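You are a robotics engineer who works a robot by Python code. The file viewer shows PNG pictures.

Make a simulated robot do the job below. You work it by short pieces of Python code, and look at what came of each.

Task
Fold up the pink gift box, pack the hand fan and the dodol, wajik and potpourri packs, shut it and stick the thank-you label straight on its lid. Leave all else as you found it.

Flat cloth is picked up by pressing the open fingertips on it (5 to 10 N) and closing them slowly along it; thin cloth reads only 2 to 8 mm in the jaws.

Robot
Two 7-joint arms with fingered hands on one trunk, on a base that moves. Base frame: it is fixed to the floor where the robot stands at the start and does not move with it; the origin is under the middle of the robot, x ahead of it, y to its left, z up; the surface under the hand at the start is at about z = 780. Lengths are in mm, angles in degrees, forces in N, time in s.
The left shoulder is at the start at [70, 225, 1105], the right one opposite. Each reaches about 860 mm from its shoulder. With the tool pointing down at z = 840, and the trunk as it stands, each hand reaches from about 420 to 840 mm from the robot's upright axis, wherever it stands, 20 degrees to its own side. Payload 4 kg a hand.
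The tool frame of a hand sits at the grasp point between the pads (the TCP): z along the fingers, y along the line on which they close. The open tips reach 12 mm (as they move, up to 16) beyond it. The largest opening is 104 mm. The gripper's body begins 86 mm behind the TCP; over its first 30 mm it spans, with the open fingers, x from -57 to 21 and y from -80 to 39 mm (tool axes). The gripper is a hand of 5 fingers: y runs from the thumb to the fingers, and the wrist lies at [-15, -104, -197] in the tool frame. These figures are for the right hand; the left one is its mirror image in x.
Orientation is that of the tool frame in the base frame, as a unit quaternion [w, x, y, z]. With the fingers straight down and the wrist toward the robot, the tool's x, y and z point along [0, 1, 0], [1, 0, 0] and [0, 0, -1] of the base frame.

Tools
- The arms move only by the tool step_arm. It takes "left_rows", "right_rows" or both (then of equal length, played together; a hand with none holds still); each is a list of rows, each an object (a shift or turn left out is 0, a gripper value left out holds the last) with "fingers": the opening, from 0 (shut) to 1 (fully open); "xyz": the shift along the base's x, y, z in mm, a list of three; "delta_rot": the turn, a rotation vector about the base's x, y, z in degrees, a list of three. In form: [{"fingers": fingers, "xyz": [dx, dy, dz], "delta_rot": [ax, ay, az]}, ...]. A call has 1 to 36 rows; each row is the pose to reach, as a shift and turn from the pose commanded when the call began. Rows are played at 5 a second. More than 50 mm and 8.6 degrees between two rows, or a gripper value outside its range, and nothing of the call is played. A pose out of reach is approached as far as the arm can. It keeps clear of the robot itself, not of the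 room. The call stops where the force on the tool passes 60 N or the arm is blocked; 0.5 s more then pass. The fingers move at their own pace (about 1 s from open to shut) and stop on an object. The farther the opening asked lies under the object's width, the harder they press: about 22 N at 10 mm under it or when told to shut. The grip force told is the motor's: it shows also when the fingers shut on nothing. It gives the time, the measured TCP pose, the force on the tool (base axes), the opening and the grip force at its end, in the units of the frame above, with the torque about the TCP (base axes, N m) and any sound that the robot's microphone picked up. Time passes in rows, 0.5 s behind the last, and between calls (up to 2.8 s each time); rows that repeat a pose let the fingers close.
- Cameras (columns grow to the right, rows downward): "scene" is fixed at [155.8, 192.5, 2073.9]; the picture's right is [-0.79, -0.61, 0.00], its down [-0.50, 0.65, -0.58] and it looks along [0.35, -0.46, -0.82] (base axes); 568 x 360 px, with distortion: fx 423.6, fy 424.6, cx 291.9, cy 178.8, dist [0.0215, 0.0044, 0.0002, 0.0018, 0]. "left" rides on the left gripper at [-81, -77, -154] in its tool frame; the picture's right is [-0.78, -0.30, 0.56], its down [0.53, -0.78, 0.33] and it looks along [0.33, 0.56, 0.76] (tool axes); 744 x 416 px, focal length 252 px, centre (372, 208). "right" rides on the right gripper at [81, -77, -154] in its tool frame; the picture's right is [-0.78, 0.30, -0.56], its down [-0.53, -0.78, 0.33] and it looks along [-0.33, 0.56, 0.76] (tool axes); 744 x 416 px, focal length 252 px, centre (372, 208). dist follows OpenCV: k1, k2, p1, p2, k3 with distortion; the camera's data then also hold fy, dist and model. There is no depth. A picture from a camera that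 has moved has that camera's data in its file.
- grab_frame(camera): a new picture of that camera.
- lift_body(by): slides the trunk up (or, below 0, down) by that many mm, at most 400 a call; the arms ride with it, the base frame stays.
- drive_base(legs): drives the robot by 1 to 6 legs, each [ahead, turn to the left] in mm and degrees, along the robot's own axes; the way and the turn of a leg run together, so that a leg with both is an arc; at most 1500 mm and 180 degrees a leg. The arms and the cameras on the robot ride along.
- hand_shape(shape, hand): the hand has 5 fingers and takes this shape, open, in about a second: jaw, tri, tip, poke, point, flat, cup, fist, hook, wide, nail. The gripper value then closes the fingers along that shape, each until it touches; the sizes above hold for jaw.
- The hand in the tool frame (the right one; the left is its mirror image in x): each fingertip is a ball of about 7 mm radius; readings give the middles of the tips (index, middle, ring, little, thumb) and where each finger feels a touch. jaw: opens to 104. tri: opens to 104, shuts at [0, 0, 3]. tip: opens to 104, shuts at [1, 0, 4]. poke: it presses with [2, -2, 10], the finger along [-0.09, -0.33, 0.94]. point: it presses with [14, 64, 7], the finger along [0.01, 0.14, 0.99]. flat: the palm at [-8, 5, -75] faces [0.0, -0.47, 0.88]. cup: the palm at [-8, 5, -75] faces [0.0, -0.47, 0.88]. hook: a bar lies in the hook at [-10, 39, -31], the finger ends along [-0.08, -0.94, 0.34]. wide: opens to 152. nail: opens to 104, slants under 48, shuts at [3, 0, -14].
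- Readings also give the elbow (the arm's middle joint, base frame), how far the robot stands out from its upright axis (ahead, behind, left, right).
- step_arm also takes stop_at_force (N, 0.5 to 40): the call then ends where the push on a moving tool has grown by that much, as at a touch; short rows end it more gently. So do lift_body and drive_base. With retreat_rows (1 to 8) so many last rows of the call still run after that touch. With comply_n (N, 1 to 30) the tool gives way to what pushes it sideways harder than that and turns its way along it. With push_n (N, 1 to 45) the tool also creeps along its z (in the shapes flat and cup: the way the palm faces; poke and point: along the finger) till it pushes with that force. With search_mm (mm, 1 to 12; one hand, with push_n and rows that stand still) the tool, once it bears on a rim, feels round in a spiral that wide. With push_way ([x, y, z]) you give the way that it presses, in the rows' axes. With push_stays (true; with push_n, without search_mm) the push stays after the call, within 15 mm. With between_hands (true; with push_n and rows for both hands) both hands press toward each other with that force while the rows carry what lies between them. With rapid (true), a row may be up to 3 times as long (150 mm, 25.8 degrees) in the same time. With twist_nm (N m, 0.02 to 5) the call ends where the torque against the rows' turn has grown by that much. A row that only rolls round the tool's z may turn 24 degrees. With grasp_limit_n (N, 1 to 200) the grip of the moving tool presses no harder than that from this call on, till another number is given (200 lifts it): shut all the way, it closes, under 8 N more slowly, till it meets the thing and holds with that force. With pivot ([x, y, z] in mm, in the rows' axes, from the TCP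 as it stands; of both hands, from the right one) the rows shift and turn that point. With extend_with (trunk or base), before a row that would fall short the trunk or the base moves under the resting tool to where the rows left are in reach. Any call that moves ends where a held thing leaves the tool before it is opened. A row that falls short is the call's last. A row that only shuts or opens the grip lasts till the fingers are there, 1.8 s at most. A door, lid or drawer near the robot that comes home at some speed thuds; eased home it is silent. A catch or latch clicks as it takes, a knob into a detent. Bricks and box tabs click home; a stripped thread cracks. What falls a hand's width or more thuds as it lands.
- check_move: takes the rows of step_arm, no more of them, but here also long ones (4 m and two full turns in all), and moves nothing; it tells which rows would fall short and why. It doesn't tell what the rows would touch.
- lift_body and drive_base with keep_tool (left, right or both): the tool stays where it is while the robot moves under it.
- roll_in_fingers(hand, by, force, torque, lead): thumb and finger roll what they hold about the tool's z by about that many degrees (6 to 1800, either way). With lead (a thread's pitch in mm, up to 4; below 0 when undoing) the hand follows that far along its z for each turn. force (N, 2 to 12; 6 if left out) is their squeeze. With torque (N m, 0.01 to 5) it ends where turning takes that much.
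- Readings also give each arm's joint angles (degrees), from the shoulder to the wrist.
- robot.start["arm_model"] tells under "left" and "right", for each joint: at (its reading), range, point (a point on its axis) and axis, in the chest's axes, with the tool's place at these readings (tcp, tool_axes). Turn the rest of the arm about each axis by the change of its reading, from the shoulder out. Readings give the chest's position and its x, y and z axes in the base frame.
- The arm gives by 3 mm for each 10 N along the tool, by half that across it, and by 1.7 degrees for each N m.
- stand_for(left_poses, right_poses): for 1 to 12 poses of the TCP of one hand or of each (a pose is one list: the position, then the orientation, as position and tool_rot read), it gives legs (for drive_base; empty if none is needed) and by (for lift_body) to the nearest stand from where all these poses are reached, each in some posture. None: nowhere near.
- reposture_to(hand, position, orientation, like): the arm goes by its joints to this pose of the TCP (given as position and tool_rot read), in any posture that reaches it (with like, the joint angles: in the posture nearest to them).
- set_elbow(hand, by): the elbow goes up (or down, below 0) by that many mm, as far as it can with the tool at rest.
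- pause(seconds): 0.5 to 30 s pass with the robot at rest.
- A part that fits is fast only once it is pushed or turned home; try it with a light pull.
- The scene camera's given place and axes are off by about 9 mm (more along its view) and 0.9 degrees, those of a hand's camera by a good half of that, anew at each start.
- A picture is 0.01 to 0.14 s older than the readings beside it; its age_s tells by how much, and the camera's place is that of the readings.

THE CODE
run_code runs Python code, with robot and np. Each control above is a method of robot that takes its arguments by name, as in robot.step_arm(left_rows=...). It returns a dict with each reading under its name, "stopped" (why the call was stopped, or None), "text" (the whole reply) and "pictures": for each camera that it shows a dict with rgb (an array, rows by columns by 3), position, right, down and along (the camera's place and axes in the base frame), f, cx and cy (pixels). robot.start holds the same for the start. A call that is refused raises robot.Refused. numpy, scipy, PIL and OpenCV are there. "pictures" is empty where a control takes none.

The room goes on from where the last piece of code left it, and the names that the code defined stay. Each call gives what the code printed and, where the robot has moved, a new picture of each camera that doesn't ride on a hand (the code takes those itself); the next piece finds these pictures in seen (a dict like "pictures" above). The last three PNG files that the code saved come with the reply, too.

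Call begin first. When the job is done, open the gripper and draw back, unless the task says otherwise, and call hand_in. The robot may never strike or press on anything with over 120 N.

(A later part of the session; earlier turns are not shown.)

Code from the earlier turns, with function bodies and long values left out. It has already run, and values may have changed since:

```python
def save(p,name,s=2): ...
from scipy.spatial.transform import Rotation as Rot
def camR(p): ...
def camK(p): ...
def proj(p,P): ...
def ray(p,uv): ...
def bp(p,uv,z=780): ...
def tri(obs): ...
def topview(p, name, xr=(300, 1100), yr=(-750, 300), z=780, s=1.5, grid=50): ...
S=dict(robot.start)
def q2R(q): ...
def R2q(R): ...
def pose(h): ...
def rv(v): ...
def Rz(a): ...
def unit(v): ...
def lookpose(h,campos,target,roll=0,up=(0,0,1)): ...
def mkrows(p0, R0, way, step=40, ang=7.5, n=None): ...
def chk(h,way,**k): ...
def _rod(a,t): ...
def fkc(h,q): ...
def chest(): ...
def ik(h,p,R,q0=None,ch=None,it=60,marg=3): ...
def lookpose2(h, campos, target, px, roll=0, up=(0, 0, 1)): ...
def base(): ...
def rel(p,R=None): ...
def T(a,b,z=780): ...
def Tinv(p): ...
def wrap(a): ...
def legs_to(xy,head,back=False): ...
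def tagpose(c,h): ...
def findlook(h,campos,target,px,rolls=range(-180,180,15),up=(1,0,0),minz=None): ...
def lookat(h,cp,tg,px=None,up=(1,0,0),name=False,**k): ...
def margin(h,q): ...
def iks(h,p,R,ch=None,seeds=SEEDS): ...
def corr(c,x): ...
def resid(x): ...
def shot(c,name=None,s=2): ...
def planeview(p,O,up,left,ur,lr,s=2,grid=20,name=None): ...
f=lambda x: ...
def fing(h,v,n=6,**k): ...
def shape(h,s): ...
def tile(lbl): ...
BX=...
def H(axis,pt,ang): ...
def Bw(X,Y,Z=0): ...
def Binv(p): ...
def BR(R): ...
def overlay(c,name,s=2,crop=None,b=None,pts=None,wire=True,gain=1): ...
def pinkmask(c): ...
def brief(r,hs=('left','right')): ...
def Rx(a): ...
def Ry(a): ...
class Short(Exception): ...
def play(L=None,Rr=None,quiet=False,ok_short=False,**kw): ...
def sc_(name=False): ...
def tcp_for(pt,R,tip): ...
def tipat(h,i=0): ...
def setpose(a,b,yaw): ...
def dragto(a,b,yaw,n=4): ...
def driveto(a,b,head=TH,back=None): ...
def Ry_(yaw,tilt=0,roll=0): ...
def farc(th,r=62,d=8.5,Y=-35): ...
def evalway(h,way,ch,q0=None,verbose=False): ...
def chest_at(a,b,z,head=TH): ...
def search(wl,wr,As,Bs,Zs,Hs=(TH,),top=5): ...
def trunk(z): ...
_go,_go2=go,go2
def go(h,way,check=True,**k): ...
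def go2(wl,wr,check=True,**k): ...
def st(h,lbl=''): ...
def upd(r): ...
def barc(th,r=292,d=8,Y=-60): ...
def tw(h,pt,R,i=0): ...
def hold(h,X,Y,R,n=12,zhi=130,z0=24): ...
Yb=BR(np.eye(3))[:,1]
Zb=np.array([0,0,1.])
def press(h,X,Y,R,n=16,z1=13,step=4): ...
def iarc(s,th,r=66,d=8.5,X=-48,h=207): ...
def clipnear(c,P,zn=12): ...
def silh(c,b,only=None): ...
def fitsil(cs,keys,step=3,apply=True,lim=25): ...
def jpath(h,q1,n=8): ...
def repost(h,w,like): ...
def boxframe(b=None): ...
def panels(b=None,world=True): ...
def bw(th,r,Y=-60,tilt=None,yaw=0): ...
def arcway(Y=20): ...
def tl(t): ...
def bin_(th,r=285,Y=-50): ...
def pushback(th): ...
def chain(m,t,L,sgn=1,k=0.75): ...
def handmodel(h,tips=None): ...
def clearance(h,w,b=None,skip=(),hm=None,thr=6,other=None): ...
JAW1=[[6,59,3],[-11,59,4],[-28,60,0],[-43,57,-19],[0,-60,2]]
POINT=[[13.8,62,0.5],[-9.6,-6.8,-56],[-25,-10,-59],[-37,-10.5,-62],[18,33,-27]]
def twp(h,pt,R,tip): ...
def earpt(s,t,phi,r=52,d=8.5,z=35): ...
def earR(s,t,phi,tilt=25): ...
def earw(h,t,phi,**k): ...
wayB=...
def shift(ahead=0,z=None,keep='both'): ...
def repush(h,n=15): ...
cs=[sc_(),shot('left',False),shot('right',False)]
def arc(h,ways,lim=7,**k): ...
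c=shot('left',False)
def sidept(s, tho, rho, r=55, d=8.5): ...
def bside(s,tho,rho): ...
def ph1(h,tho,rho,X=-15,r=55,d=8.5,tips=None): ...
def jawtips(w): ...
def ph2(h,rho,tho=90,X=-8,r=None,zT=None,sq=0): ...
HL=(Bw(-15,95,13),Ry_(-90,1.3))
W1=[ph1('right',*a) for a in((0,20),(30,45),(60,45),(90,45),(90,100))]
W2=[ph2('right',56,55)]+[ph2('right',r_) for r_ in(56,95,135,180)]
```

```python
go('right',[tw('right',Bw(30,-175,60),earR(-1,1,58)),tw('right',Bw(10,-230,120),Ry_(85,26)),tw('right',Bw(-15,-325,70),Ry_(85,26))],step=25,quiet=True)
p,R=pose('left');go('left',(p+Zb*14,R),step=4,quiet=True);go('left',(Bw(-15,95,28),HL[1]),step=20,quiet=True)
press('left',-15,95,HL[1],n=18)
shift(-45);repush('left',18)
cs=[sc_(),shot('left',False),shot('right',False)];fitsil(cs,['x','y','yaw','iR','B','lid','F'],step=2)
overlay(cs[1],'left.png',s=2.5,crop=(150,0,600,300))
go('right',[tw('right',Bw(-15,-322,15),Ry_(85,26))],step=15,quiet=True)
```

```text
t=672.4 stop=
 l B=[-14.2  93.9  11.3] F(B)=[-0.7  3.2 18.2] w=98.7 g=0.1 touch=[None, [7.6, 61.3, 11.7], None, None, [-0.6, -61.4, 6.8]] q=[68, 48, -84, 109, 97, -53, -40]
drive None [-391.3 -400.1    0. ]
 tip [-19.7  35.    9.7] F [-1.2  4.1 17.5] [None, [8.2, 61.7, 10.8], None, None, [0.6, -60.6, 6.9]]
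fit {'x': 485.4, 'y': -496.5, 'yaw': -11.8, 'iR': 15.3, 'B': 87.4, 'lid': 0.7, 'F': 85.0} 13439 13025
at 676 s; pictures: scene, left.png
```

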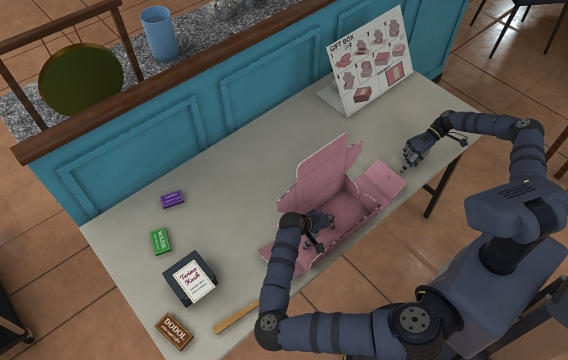

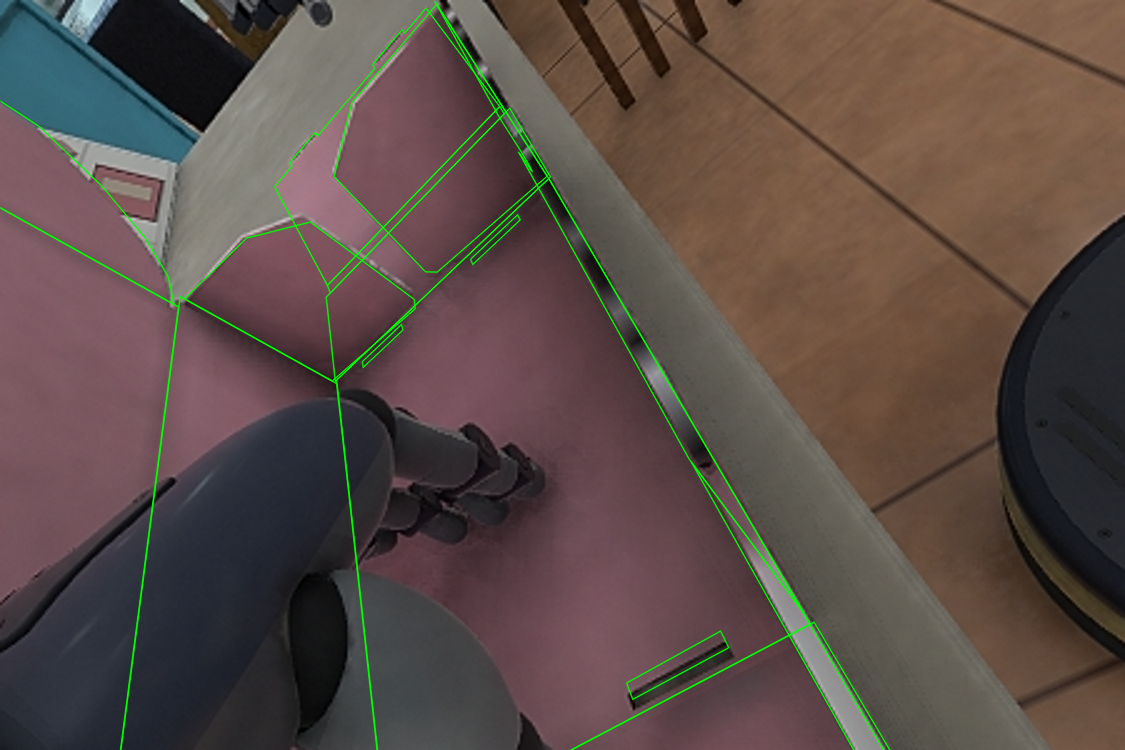

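```python
BX['eBR']=94
arc('right',[tw('right',Bw(-15,-285,15),Ry_(85,26)),ph1('right',0,26,r=62),ph1('right',6,38,r=60),ph1('right',15,44),ph1('right',30,45)],step=7,hold=1)
c=shot('left',False);overlay(c,'left.png',s=2,crop=(150,0,600,300),b=bside(-1,30,45))
arc('right',[ph1('right',a,45) for a in(42,54,66)],step=8,hold=1)
c=shot('left',False);overlay(c,'left2.png',s=2,crop=(150,0,600,300),b=bside(-1,66,45));
```

```text
tip [ -15.7 -220.2   99.2] F [ 0.8 -1.3  0. ] [[11.4, 70.5, 5.0], None, None, None, None]
 tip [ -15.8 -143.1  137.9] F [ 1.1 -1.3  0.1] [[15.0, 68.7, 5.2], None, None, None, None]
at 687 s; pictures: scene, left.png, left2.png
```

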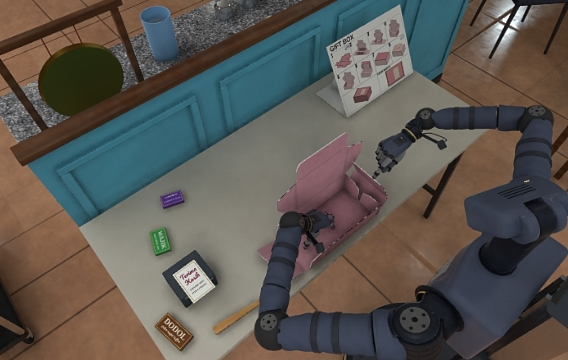

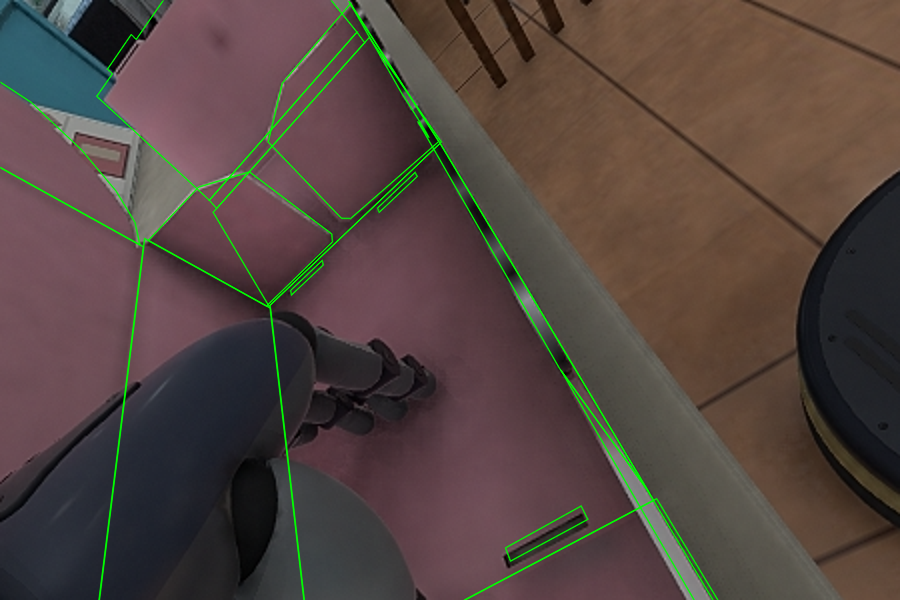

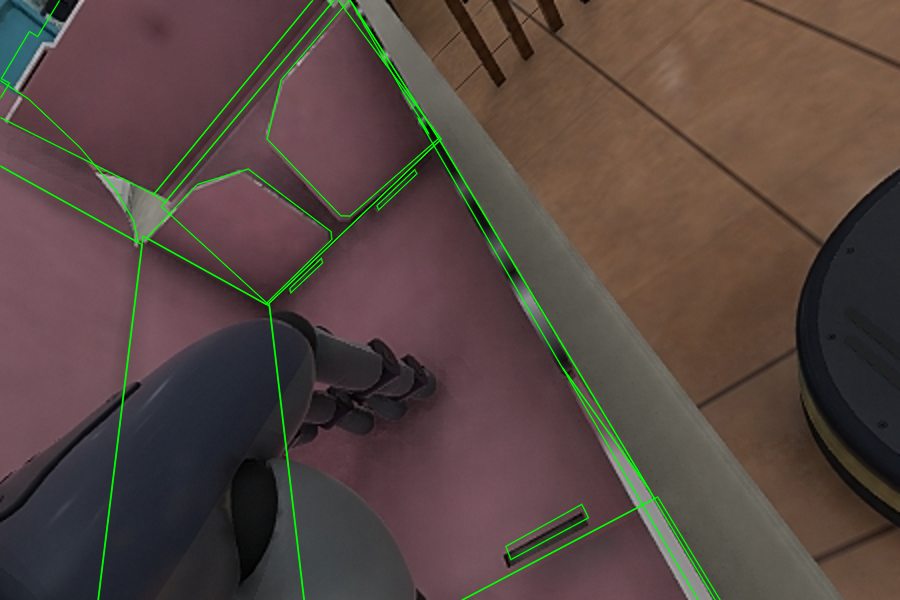

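```python
arc('right',[ph1('right',*a) for a in((78,48),(86,55),(90,65))],step=8,hold=1)
c=shot('left',False);overlay(c,'left.png',s=2,crop=(150,0,600,300),b=bside(-1,88,68))
arc('right',[ph1('right',90,a) for a in(78,90,100)],step=7,hold=1)
c=shot('left',False);overlay(c,'left2.png',s=2,crop=(150,0,600,300),b=bside(-1,90,100))
c=shot('right',False);overlay(c,'right.png',s=1.5,b=bside(-1,90,100));
```

```text
tip [-15.4 -70.9 121.1] F [ 0.2 -1.2  1. ] [[18.8, 68.0, 5.0], None, None, None, None]
 tip [-13.  -61.   88.4] F [-0.9 -0.2  2.4] [[14.5, 60.8, 4.7], None, None, None, None]
at 695 s; pictures: scene, left.png, left2.png, right.png
```

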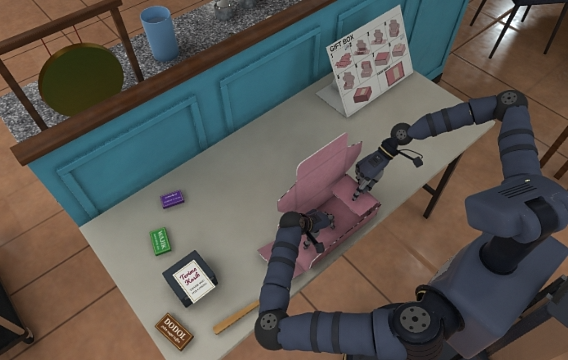

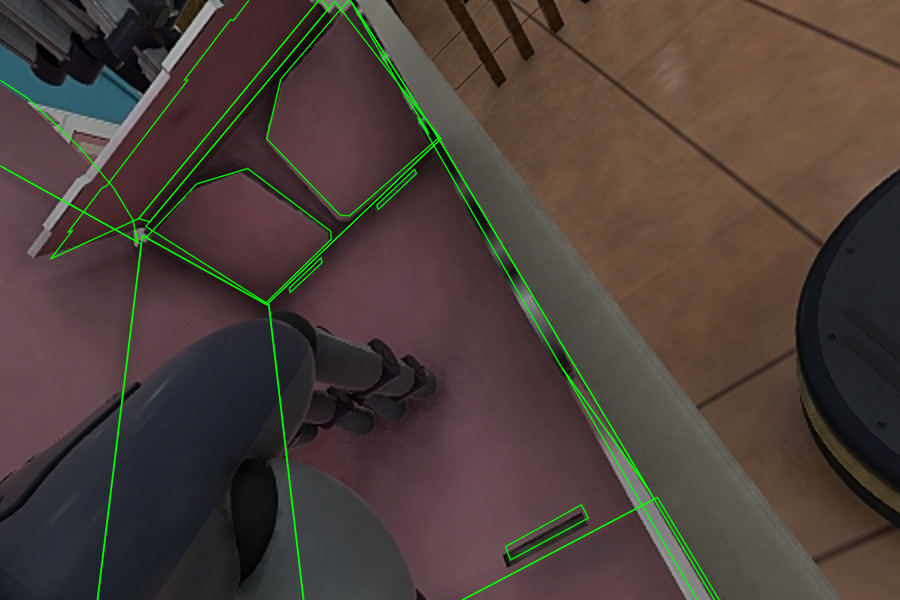

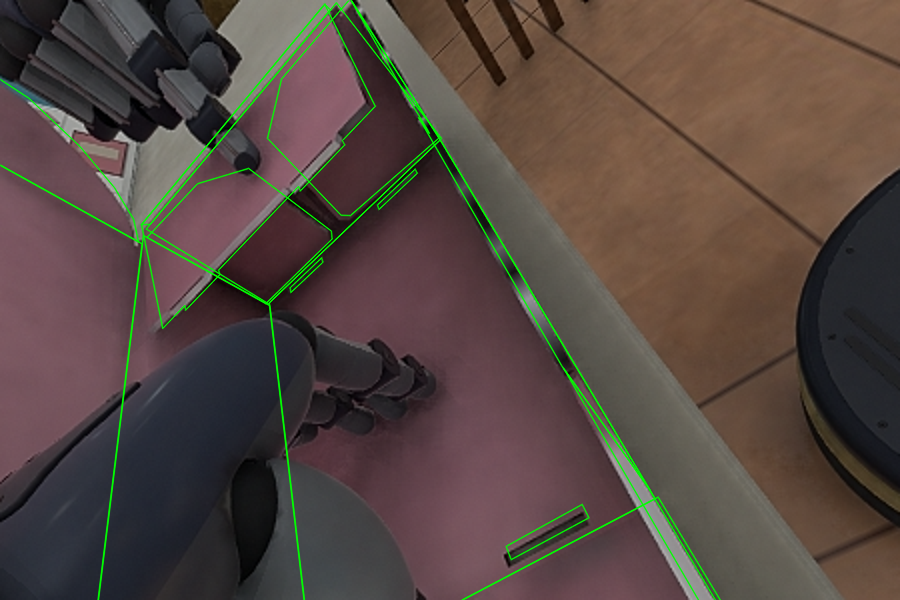

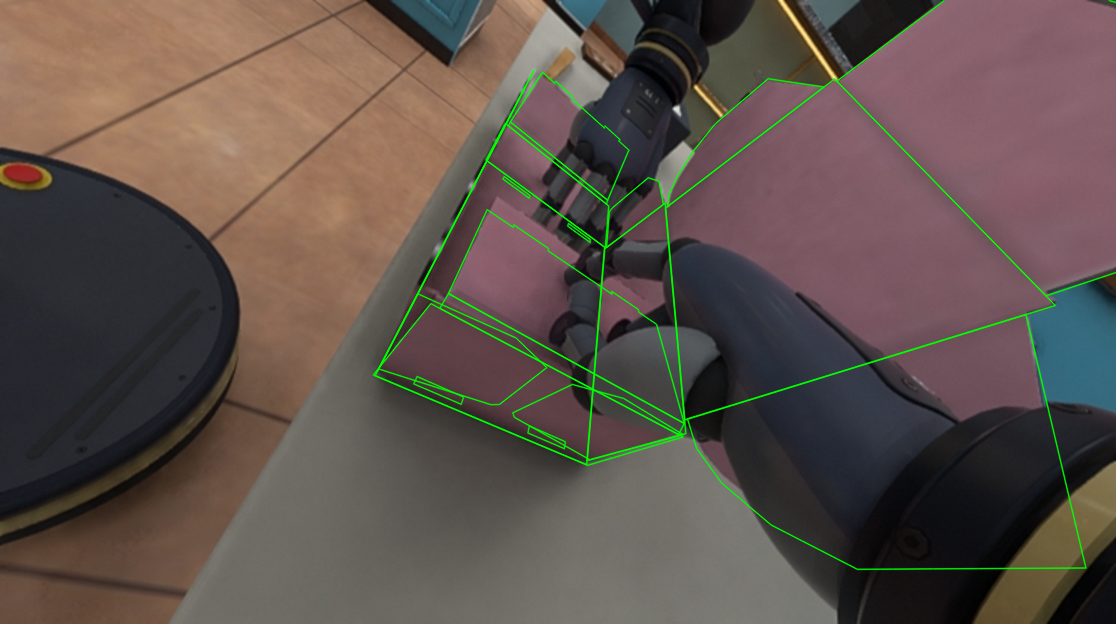

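```python
arc('right',[ph1('right',90,a) for a in(108,116)],step=7,hold=1)
go('right',[ph1('right',90,100,d=12),ph1('right',85,70,d=14),ph1('right',70,55,d=20),tw('right',Bw(-15,-200,165),Ry_(85,25))],step=14,quiet=True,hold=2);st('right')
BX.update(oR=65,sR=35,iR=35)
cs=[sc_(),shot('left',False),shot('right',False)];fitsil(cs,['oR','iR'],step=4)
overlay(cs[1],'left.png',s=2,crop=(150,0,600,300));overlay(cs[2],'right.png',s=1.5);
```

```text
t=698.7 stop=stopped in row 5 (right hand): the force on the tool changed by as much as was asked; the commanded pose now l
 r B=[  -6.7 -124.1   65.6] F(B)=[0.8 0.4 3.6] w=0.0 g=0.0 touch=[[13.5, 59.9, 5.0], None, None, None, [16.7, 10.7, -19.1]] q=[107, 49, -129, 103, -32, 31, 108]
 tip [-13.4 -62.6  76.6] F [0.8 0.4 3.6] [[13.5, 59.9, 5.0], None, None, None, [16.7, 10.7, -19.1]]
Traceback (most recent call last):
  File "code90", line 2, in <module>
    arc('right',[ph1('right',90,a) for a in(108,116)],step=7,hold=1)
    ~~~^^^^^^^^^^^^^^^^^^^^^^^^^^^^^^^^^^^^^^^^^^^^^^^^^^^^^^^^^^^^^
  File "code85", line 6, in arc
    if r['stopped']: raise Short('stopped by force')
                     ^^^^^^^^^^^^^^^^^^^^^^^^^^^^^^^
Short: stopped by force
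at 699 s; pictures: scene
```

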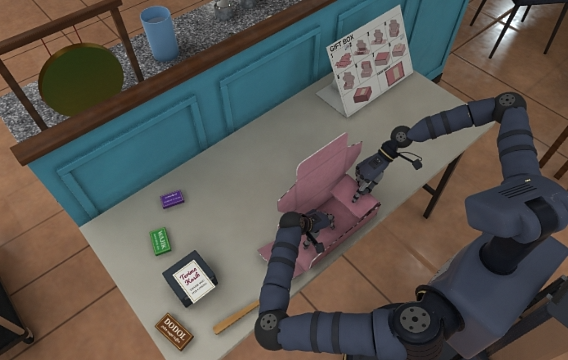

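```python
go('right',[ph1('right',90,100,d=12),ph1('right',85,70,d=14),ph1('right',70,55,d=20),tw('right',Bw(-15,-200,165),Ry_(85,25))],step=14,quiet=True,hold=2);st('right')
BX.update(oR=65,sR=35,iR=35)
cs=[sc_(),shot('left',False),shot('right',False)];fitsil(cs,['oR','iR'],step=4)
overlay(cs[1],'left.png',s=2,crop=(150,0,600,300));overlay(cs[2],'right.png',s=1.5);
```

```text
tip [ -14.1 -198.4  164.6] F [-0.1 -0.7 -0.4] None
fit {'oR': 71.5, 'iR': 34.8} 12272 11792
at 704 s; pictures: scene, left.png, right.png
```

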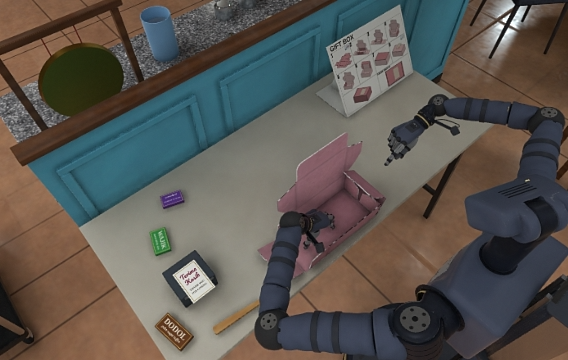

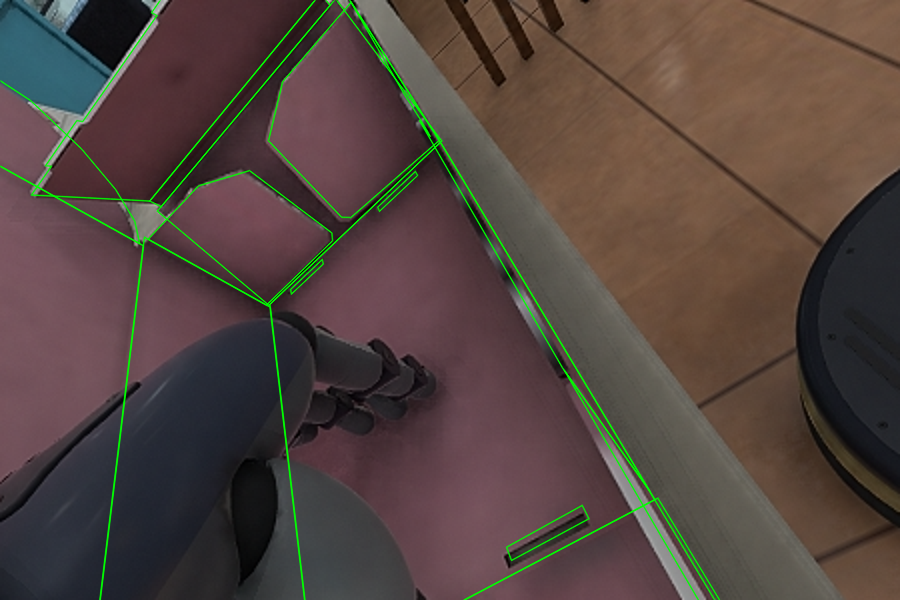

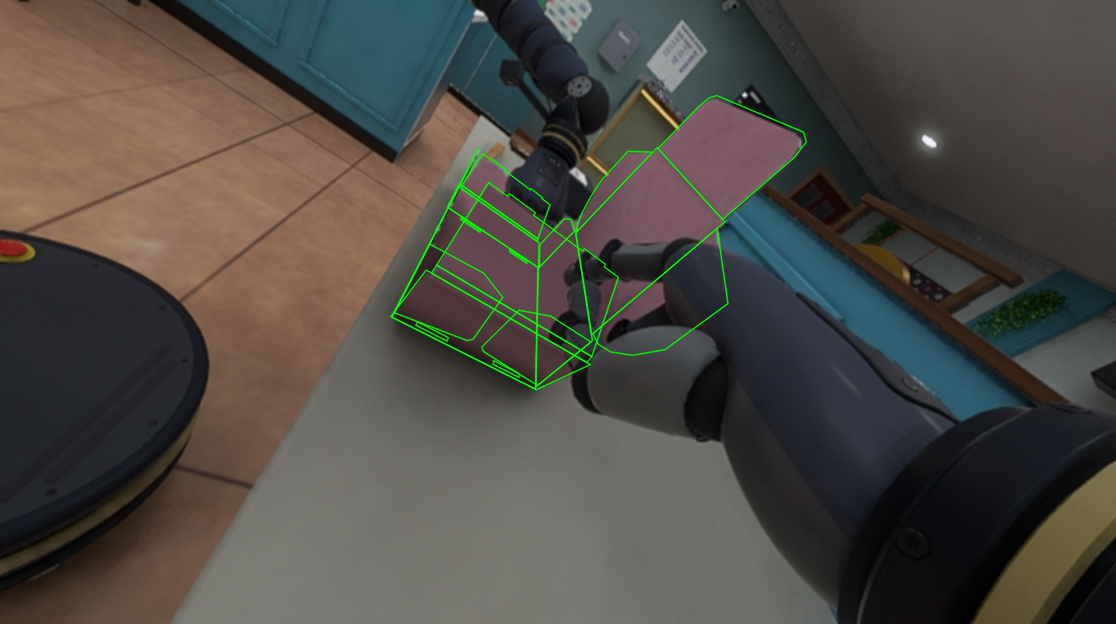

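```python
go('right',[tw('right',Bw(-15,-260,175),Ry_(88,35))],quiet=True)
shape('right','jaw')
W2=[ph2('right',70,50)]+[ph2('right',r_) for r_ in(70,95,135,160,180)]
print(S['right_joint angles']);print(chk('right',W2)[:200])
print(evalway('right',W2,chest(),S['right_joint angles'],True));print(evalway('right',W2,chest(),[60,60,-80,90,150,-50,-90],True))
```

```text
[96.2, 71.7, -114.0, 80.2, -9.4, 74.8, 76.0]
every row is in reach
right fingertips at the last pose, as now bent (base frame): [[461.0, -551.0, 808.0], [476.0, -560.0, 807.0], [493.0, -560.0, 810.0], [507.0, -568.0, 826.0], [442.0, -664.0, 811.
[  79.5   60.8 -111.    84.    10.1   66.6   57.4] 0.1 [-241.1 -507.4  287.9]
[  77.6   53.6 -109.3   89.6   12.9   54.    54.8] 0.2 [-210.  -482.   275.9]
[  86.3   52.6 -115.8   93.8    4.3   44.6   63.6] 0.2 [-201.4 -478.8  305. ]
[ 100.8   46.5 -129.3   98.3   -8.9   33.9   80.3] 0.0 [-179.1 -455.5  360. ]
[ 110.    38.7 -139.4  100.1  -14.8   29.3   91. ] 0.2 [-161.9 -422.7  404.3]
[ 114.5   32.8 -143.9  100.7  -22.8   28.   102.5] 0.0 [-152.5 -395.1  430.4]
(np.float64(3.0681354850663354), np.float64(1055.9055970023392))
[  42.4   58.7  -56.7   84.   160.8  -68.2 -101.4] 0.0 [-280.8 -502.9  197.7]
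[ 43.7  51.5 -59.7  89.6 156.4 -56.1 -98.6] 0.2 [-256.3 -476.6  176.2]
[ 51.9  53.2 -67.3  93.9 145.2 -50.4 -87.7] 0.2 [-242.7 -481.9  202.6]
[ 66.2  52.7 -80.8  98.3 126.  -47.1 -67.4] 0.0 [-216.2 -478.5  243.5]
[ 74.7  50.4 -88.7 100.1 113.8 -49.1 -53.8] 0.1 [-197.2 -468.8  268.2]
[ 79.9  47.8 -93.4 100.7 106.  -52.6 -44.9] 0.0 [-182.8 -457.9  284.8]
(np.float64(3.2320311624372664), np.float64(956.2028351213095))
at 708 s; pictures: scene
```

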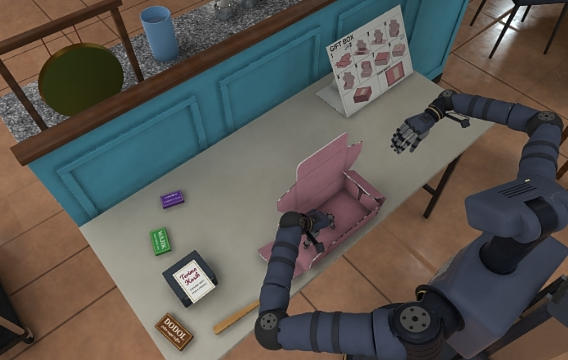

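```python
w=ph2('right',70,50)
go('right',[(w[0]+Zb*25-Yb*25,w[1],w[2]),w],step=20,quiet=True,hold=2);st('right')
arc('right',[ph2('right',70,t) for t in(62,74,84,90)],step=9,hold=1)
arc('right',[ph2('right',r_) for r_ in(82,93,104,114,123,132,140)],step=14,hold=2);print(S['right_grip_width'],S['right_gripper_force'],S['right_fingertips'])
c=shot('left',False);overlay(c,'left.png',s=2.5,crop=(150,0,550,300),b=bside(-1,90,140))
c=shot('right',False);overlay(c,'right.png',s=1.5,b=bside(-1,90,140),wire=False,gain=1.3);
```

```text
tip [ -11.8 -154.2  121.3] F [-0.1  0.1 -0.1] None
 tip [-15.2 -69.  116.4] F [-0.2 -1.2  0. ] [None, None, None, None, [-0.2, -44.5, 8.2]]
t=718.3 stop=stopped in row 6 (right hand): the held thing left the tool; the commanded pose is now the measured one
 r B=[ -9.6 -99.8  57.3] F(B)=[ 0.  -0.5  0.6] w=55.1 g=4.5 touch=[[6.4, 31.0, 8.0], [-11.7, 31.6, 7.4], [-26.9, 27.6, 4.4], None, [0.0, -27.0, 6.5]] q=[96, 49, -125, 97, -1, 38, 72]
 tip [-15.6 -66.5  71.1] F [ 0.  -0.5  0.6] [[6.4, 31.0, 8.0], [-11.7, 31.6, 7.4], [-26.9, 27.6, 4.4], None, [0.0, -27.0, 6.5]]
Traceback (most recent call last):
  File "code93", line 5, in <module>
    arc('right',[ph2('right',r_) for r_ in(82,93,104,114,123,132,140)],step=14,hold=2);print(S['right_grip_width'],S['right_gripper_force'],S['right_fingertips'])
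    ~~~^^^^^^^^^^^^^^^^^^^^^^^^^^^^^^^^^^^^^^^^^^^^^^^^^^^^^^^^^^^^^^^^^^^^^^^^^^^^^^^
  File "code85", line 6, in arc
    if r['stopped']: raise Short('stopped by force')
                     ^^^^^^^^^^^^^^^^^^^^^^^^^^^^^^^
Short: stopped by force
at 718 s; pictures: scene
```

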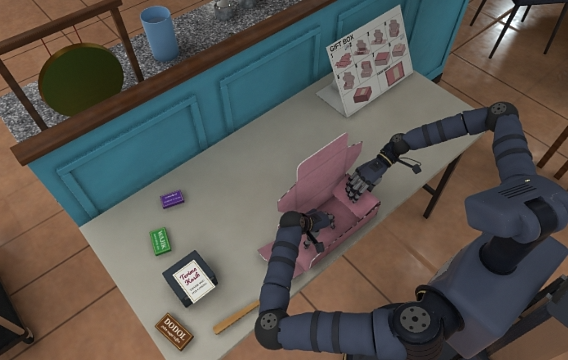

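```python
c=shot('left',False);overlay(c,'left.png',s=2.5,crop=(150,0,550,300),b=bside(-1,90,120))
def rollto(h,rhos,**k):
    for r_ in rhos:
        r=_go(h,[ph2(h,r_,**k)],step=14,quiet=True,stop_at_force=10)
        print(r_,S[h+'_grip_width'],S[h+'_gripper_force'],Rz(-BX['yaw'])@np.array(S[h+'_wrist_force']),(r['stopped'] or '')[:70])
        if r['stopped'] and 'left the tool' not in r['stopped']: raise Short('force')
rollto('right',[128,136,144,152])
c=shot('left',False);overlay(c,'left2.png',s=2.5,crop=(150,0,550,300),b=bside(-1,90,152));
```

```text
128 52.5 0.1 [ 0.2 -0.1  1.8] 
136 44.5 2.2 [ 0.4 -0.3  2.3] 
144 39.1 2.1 [ 2.   1.  -0.3] 
152 34.6 5.2 [ 1.  -0.7  1. ]
at 724 s; pictures: scene, left.png, left2.png
```

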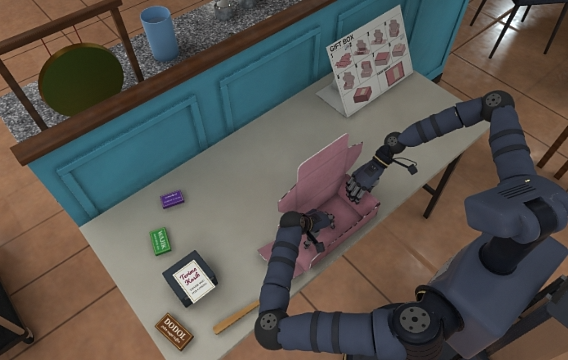

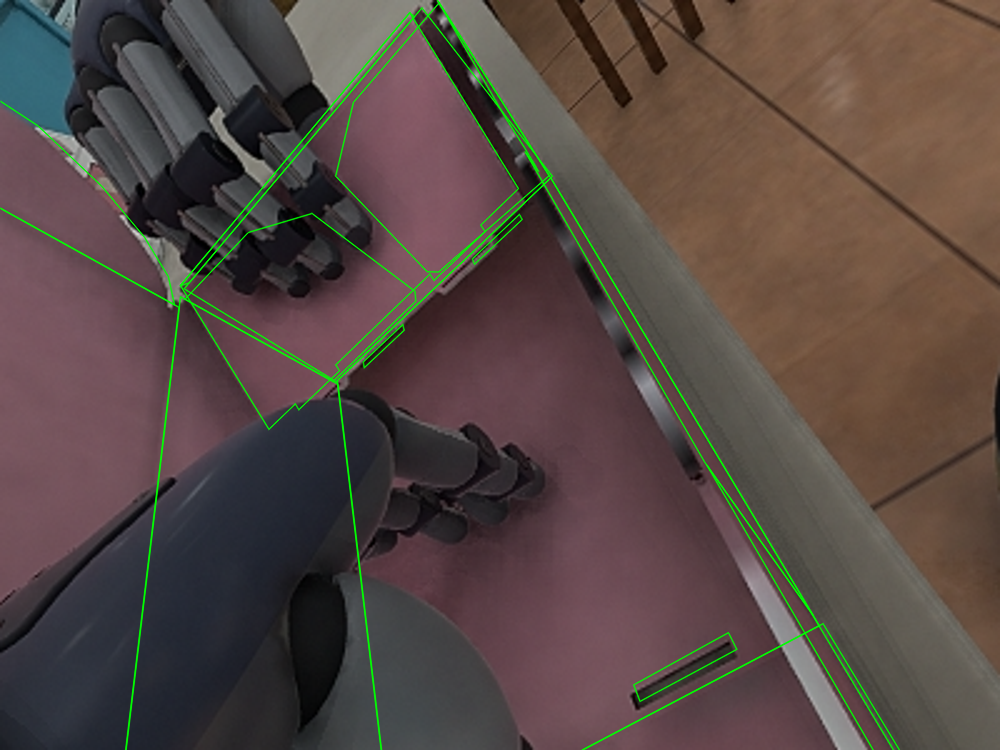

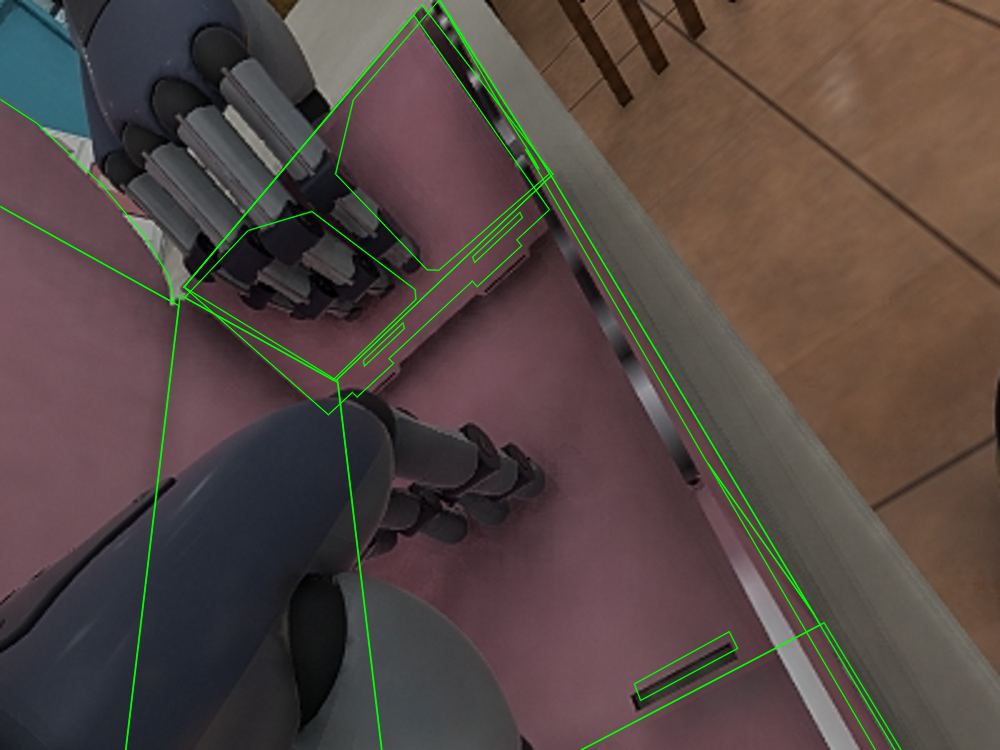

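```python
rollto('right',[160,167,174,180])
r=fing('right',0,n=6);print(S['right_fingertips'])
c=shot('left',False);overlay(c,'left.png',s=3,crop=(200,0,500,220),wire=False,gain=1.4);
```

```text
160 29.1 8.8 [-1.9 -1.7  0.4] 
167 25.6 13.2 [-1.5  1.3  6.2] 
174 22.7 19.7 [-2.2  6.1 11.3] 
t=729.3 stop=stopped in row 1 (right hand): the force on the tool changed by as much as was asked; the commanded pose now l
 r B=[  -8.2 -110.5   37.9] F(B)=[-2.3  2.   5.8] w=22.1 g=22.2 touch=[[4.4, 14.8, 4.0], [-10.6, 14.7, 3.8], [-28.2, 14.2, 1.1], None, [0.2, -9.1, 2.5]] q=[113, 35, -140, 100, -25, 30, 104]
180 22.1 22.2 [-2.3  2.   5.8] stopped in row 1 (right hand): the force on the tool changed by as muc
Traceback (most recent call last):
  File "code95", line 2, in <module>
    rollto('right',[160,167,174,180])
    ~~~~~~^^^^^^^^^^^^^^^^^^^^^^^^^^^
  File "code94", line 7, in rollto
    if r['stopped'] and 'left the tool' not in r['stopped']: raise Short('force')
                                                             ^^^^^^^^^^^^^^^^^^^^
Short: force
at 729 s; pictures: scene
```

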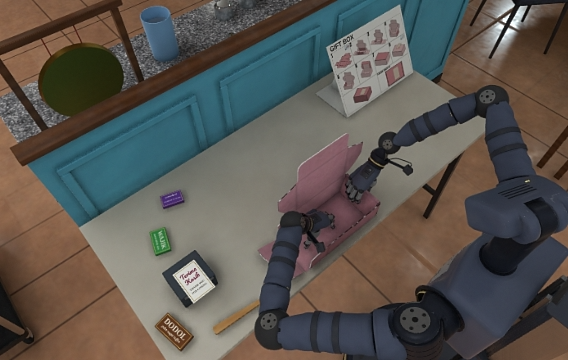

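```python
print(S['text'][-400:]);print(S['right_fingertips'])
c=shot('left',False);overlay(c,'left.png',s=4,crop=(220,0,460,220),wire=False,gain=1.5);overlay(c,'left2.png',s=4,crop=(220,0,460,220),b=bside(-1,90,166),gain=1.5)
c=shot('right',False);overlay(c,'right.png',s=2,wire=False,gain=1.4);
```

```text
(down, up): [-600.0, 340.0]
robot x, y, heading: [-2.3, -407.4, -10.5]
stands out: [556.0, 270.0, 509.0, 484.0]
chest position: [-5.1, -403.3, 1104.3]
chest axes: [[0.9838, -0.179, 0.0024], [0.179, 0.9838, -0.0006], [-0.0023, 0.001, 1.0]]
stopped in row 1 (right hand): the force on the tool changed by as much as was asked; the commanded pose now lies on the row's line, as far along as the tool got
[[4.7, 18.5, 2.6], [-11.2, 20.1, 3.2], [-27.9, 19.0, 0.2], [-41.7, 16.5, -12.1], [0.1, -13.7, 2.5]]
at 732 s; pictures: left.png, left2.png, right.png
```

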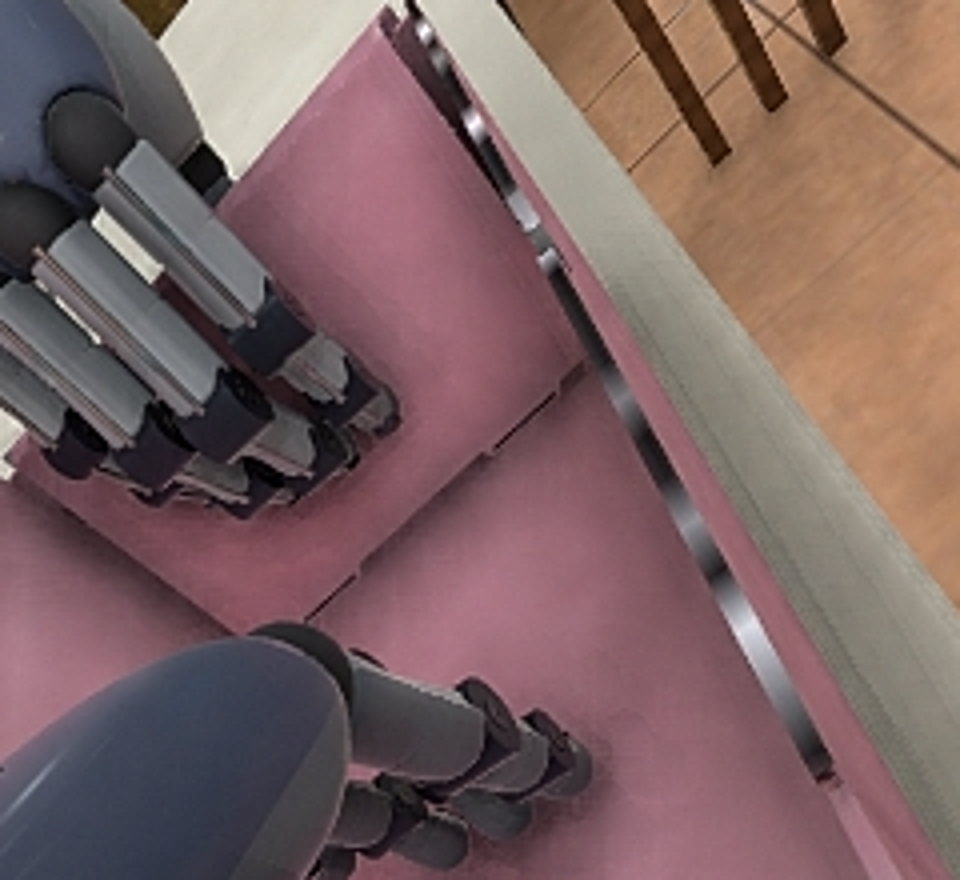

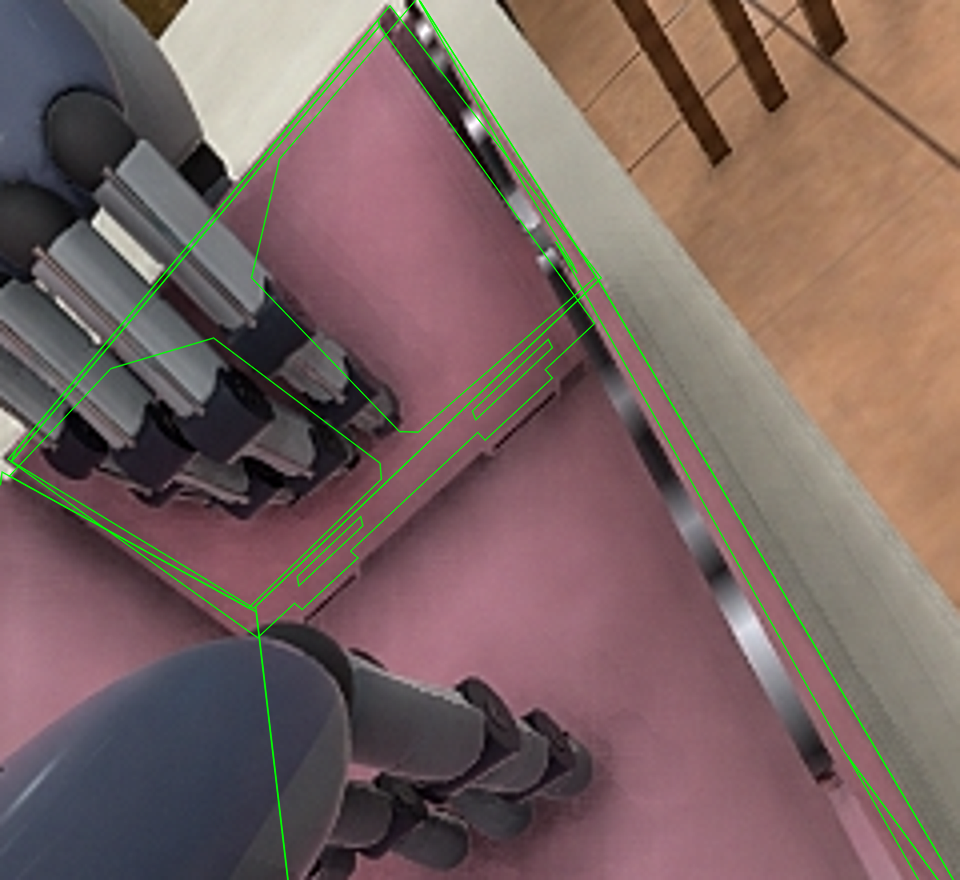

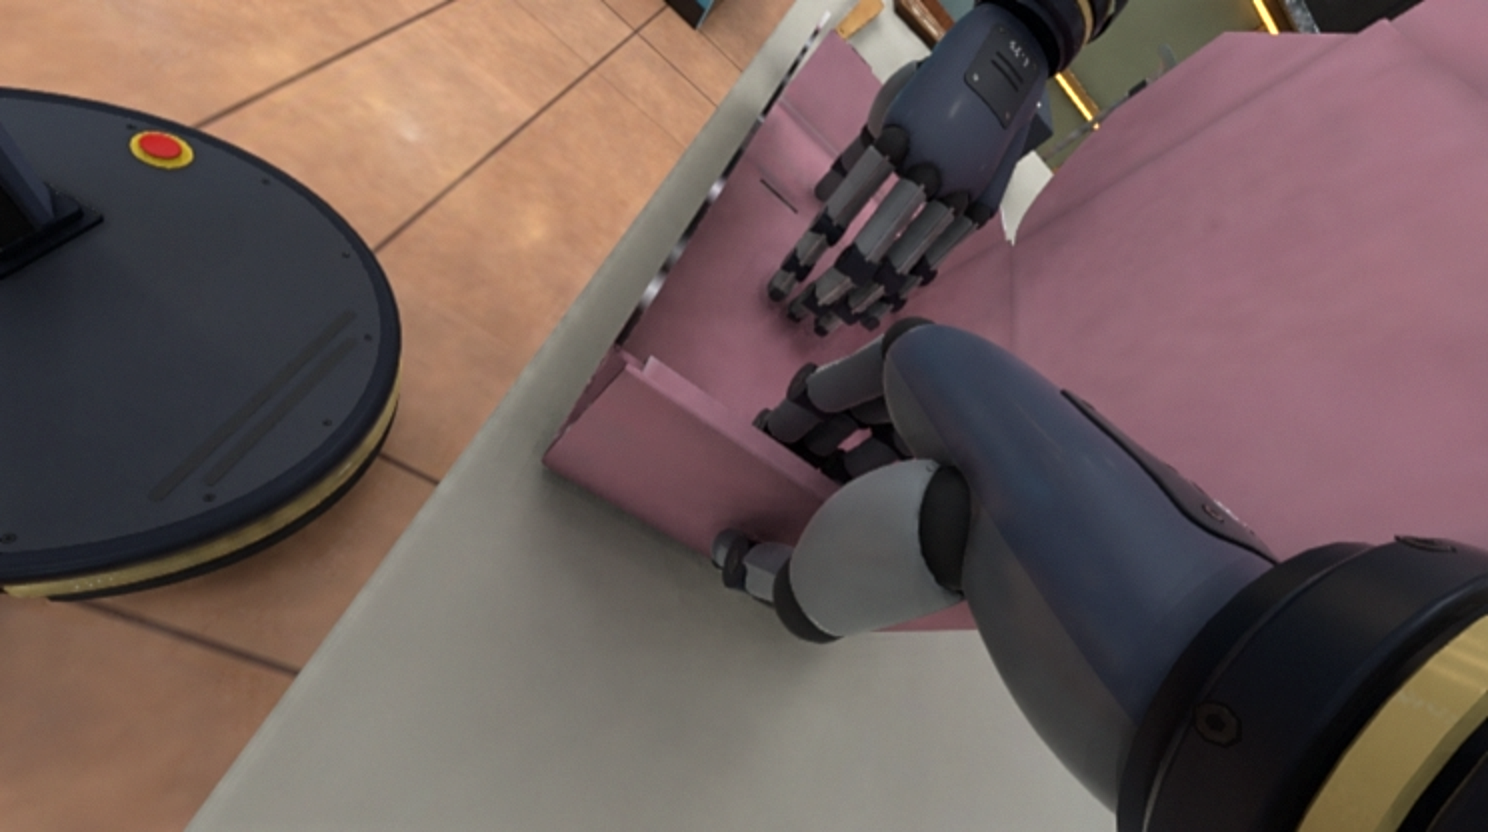

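```python
cl=shot('left',False);cr=c
def px(u,v,s=4,o=(220,0)): return (o[0]+u/s,o[1]+v/s)
for nm,u in dict(t1a=(495,451),t1b=(556,394),t2a=(355,574),corner=(585,357)).items():
    print(nm,[Binv(bp(cl,px(*u),z)).round(1).tolist() for z in(783,787,792)])
for nm,ul,ur in[('outer top front',(388,6),(627,366)),('inner top front',(379,27),(652,358))]:
    X,res=tri([(cl,px(*ul)),(cr,(ur[0]/2,ur[1]/2))]);print(nm,Binv(X),res)
print('outer bottom front',Binv(bp(cr,(543/2,461/2),781)),'left slot',Binv(bp(cr,(761/2,179/2),783)),Binv(bp(cr,(797/2,212/2),783)))
print('left slot (left cam)',[Binv(bp(cl,(150+u/2.5,v/2.5),783)) for u,v in((634,706),(737,655))])
for i in(0,1,2,4): print(Binv(tipat('right',i)))
```

```text
t1a [[-27.5, -90.2, 3.0], [-29.2, -83.6, 7.0], [-31.4, -75.4, 12.0]]
t1b [[-51.1, -90.6, 3.0], [-52.2, -84.0, 7.0], [-53.6, -75.8, 12.0]]
t2a [[31.5, -92.4, 3.0], [28.3, -85.7, 7.0], [24.3, -77.4, 12.0]]
corner [[-63.2, -94.5, 3.0], [-64.0, -87.8, 7.0], [-65.0, -79.4, 12.0]]
outer top front [ -76.8 -119.8   85.7] [0.6 0.6]
inner top front [ -72.8 -113.8   86. ] [0.8 0.8]
outer bottom front [ -75.2 -118.     1. ] left slot [-54.3 116.1   3. ] [-22.9 115.8   3. ]
left slot (left cam) [array([-24.2, 116.7,   3. ]), array([-56.4, 117.6,   3. ])]
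[-12.9 -92.   35.6]
[  3.  -90.3  35.1]
[ 19.7 -91.5  38. ]
[  -8.2 -124.2   35.2]
at 734 s; pictures: none, as the robot has not moved
```

```python
pb=Bw(0.5,2.7);BX.update(x=pb[0],y=pb[1])
def gs(h,lbl=''): print(lbl,Binv(pose(h)[0]),'w',S[h+'_grip_width'],'g',S[h+'_gripper_force'],'F',Rz(-BX['yaw'])@np.array(S[h+'_wrist_force']),'M',(Rz(-BX['yaw'])@np.array(S[h+'_moment'])*100).round()/100,[l for l in S['text'].split('\n') if 'sound' in l or 'click' in l or 'heard' in l])
def nudge(h,d=(0,0,0),rot=(0,0,0),f=None,n=2,hold=2,**k):
    Q=Rz(BX['yaw']);rows=[]
    for i in list(range(1,n+1))+[n]*hold:
        r={'xyz':[float(x) for x in Q@np.array(d)*i/n],'delta_rot':[float(x) for x in Q@np.array(rot)*i/n]}
        if f is not None: r['fingers']=float(f)
        rows.append(r)
    r=play(rows if h=='left' else None,rows if h=='right' else None,quiet=True,**k);gs(h);return r
for i in range(3): nudge('right',(0,0,1.5),f=0)
st('left')
```

```text
[  -8.2 -113.2   37.9] w 22.1 g 21.9 F [-1.4  1.7  5.4] M [0.2 0.  0.1] []
 [  -8.5 -113.1   38.2] w 21.8 g 22.3 F [-0.9  0.3  1.7] M [0.2 0.  0.1] []
 [  -7.5 -112.1   38.5] w 21.6 g 21.6 F [-1.  -0.4  0.2] M [0.1 0.  0.1] []
 tip [-19.5  30.9   9.2] F [ 0.7  2.1 17.3] [None, [7.8, 62.2, 10.6], None, None, [-4.4, -63.9, 8.0]]
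at 739 s; pictures: scene
```

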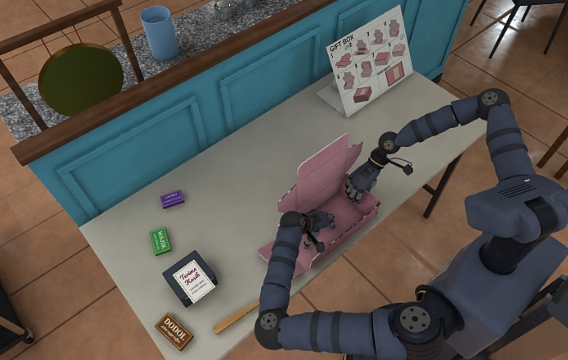

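```python
BX.update(oR=90,sR=88,iR=75,F=88,B=89,eFR=92,eBR=92)
p,R=pose('left');go('left',(p+Zb*14,R),step=4,quiet=True);go('left',(p+Zb*120+Yb*60,R),quiet=True);gs('right')
def findview(h,target,campts,pxs,rolls=range(-180,180,20),top=5,thr=10):
    oh='right' if h=='left' else 'left';hm=handmodel(h);ohm=handmodel(oh);q0=np.array(S[h+'_joint angles']);out=[]
    for cp in campts:
        for px_ in pxs:
            for roll in rolls:
                p,R=lookpose2(h,Bw(*cp),Bw(*target),px_,roll,(0,0,1))
                ang=np.degrees(Rot.from_matrix(R@pose(h)[1].T).magnitude())
                if ang>110: continue
                q,e,_=ik(h,p,R,it=30,marg=8)
                if e>1: continue
                if clearance(h,(p,R),hm=hm,thr=thr,other=(oh,pose(oh),ohm)): continue
                out.append((np.abs(q-q0).sum()+ang,cp,px_,roll,p,R))
    out.sort(key=lambda x:x[0])
    for o in out[:top]: print(round(o[0]),o[1:4],Binv(o[4]))
    return out
V=findview('left',(-20,-90,5),[(-30,90,80),(-30,130,60),(-40,60,110)],[(560,200),(600,120),(600,300)])
```

```text
[  -6.  -112.2   38.6] w 21.1 g 22.1 F [ 0.5 -0.2  0.6] M [ 0.1 -0.   0. ] []
327 ((-30, 130, 60), (560, 200), 100) [ -3.  -41.8 137.3]
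336 ((-30, 90, 80), (600, 120), 120) [-10.4 -79.9 163.4]
339 ((-30, 130, 60), (560, 200), 120) [-44.1 -43.5 136.8]
368 ((-30, 130, 60), (600, 120), 120) [-12.8 -25.8 167.9]
at 744 s; pictures: scene
```

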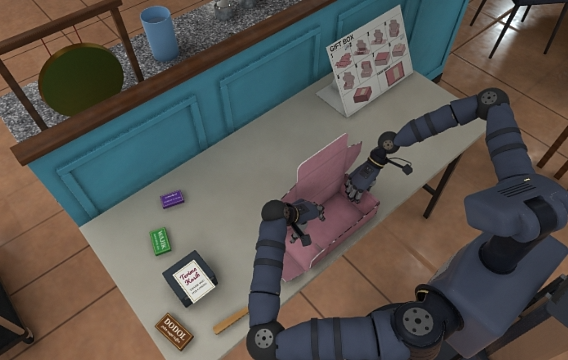

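```python
go('left',[(Bw(-15,55,110),HL[1]),(Bw(-15,55,26),HL[1])],quiet=True)
press('left',-15,55,HL[1],n=20)
for i in range(3): nudge('right',(0,0,0.7),(4,0,0),f=0,stop_at_force=15)
c=shot('left',False);overlay(c,'left.png',s=4,crop=(220,0,460,220),wire=False,gain=1.5);
```

```text
t=748.0 stop=
 l B=[-17.3  55.3  11.6] F(B)=[-1.6  3.2 21. ] w=99.2 g=0.1 touch=[None, [8.7, 61.2, 10.9], None, None, [-0.2, -60.5, 5.9]] q=[68, 39, -82, 98, 97, -54, -42]
 [  -7.4 -114.5   39.9] w 19.0 g 21.9 F [ 1.7 -3.3  0.1] M [-0.  0.  0.] []
 [  -6.8 -114.3   38.3] w 17.7 g 21.9 F [-0.6 -2.8 -0.2] M [-0.1  0.   0.1] []
 [  -7.  -114.7   38.8] w 17.1 g 22.0 F [ 1.5 -4.2  0. ] M [-0.2 -0.   0.1] []
at 751 s; pictures: scene, left.png
```

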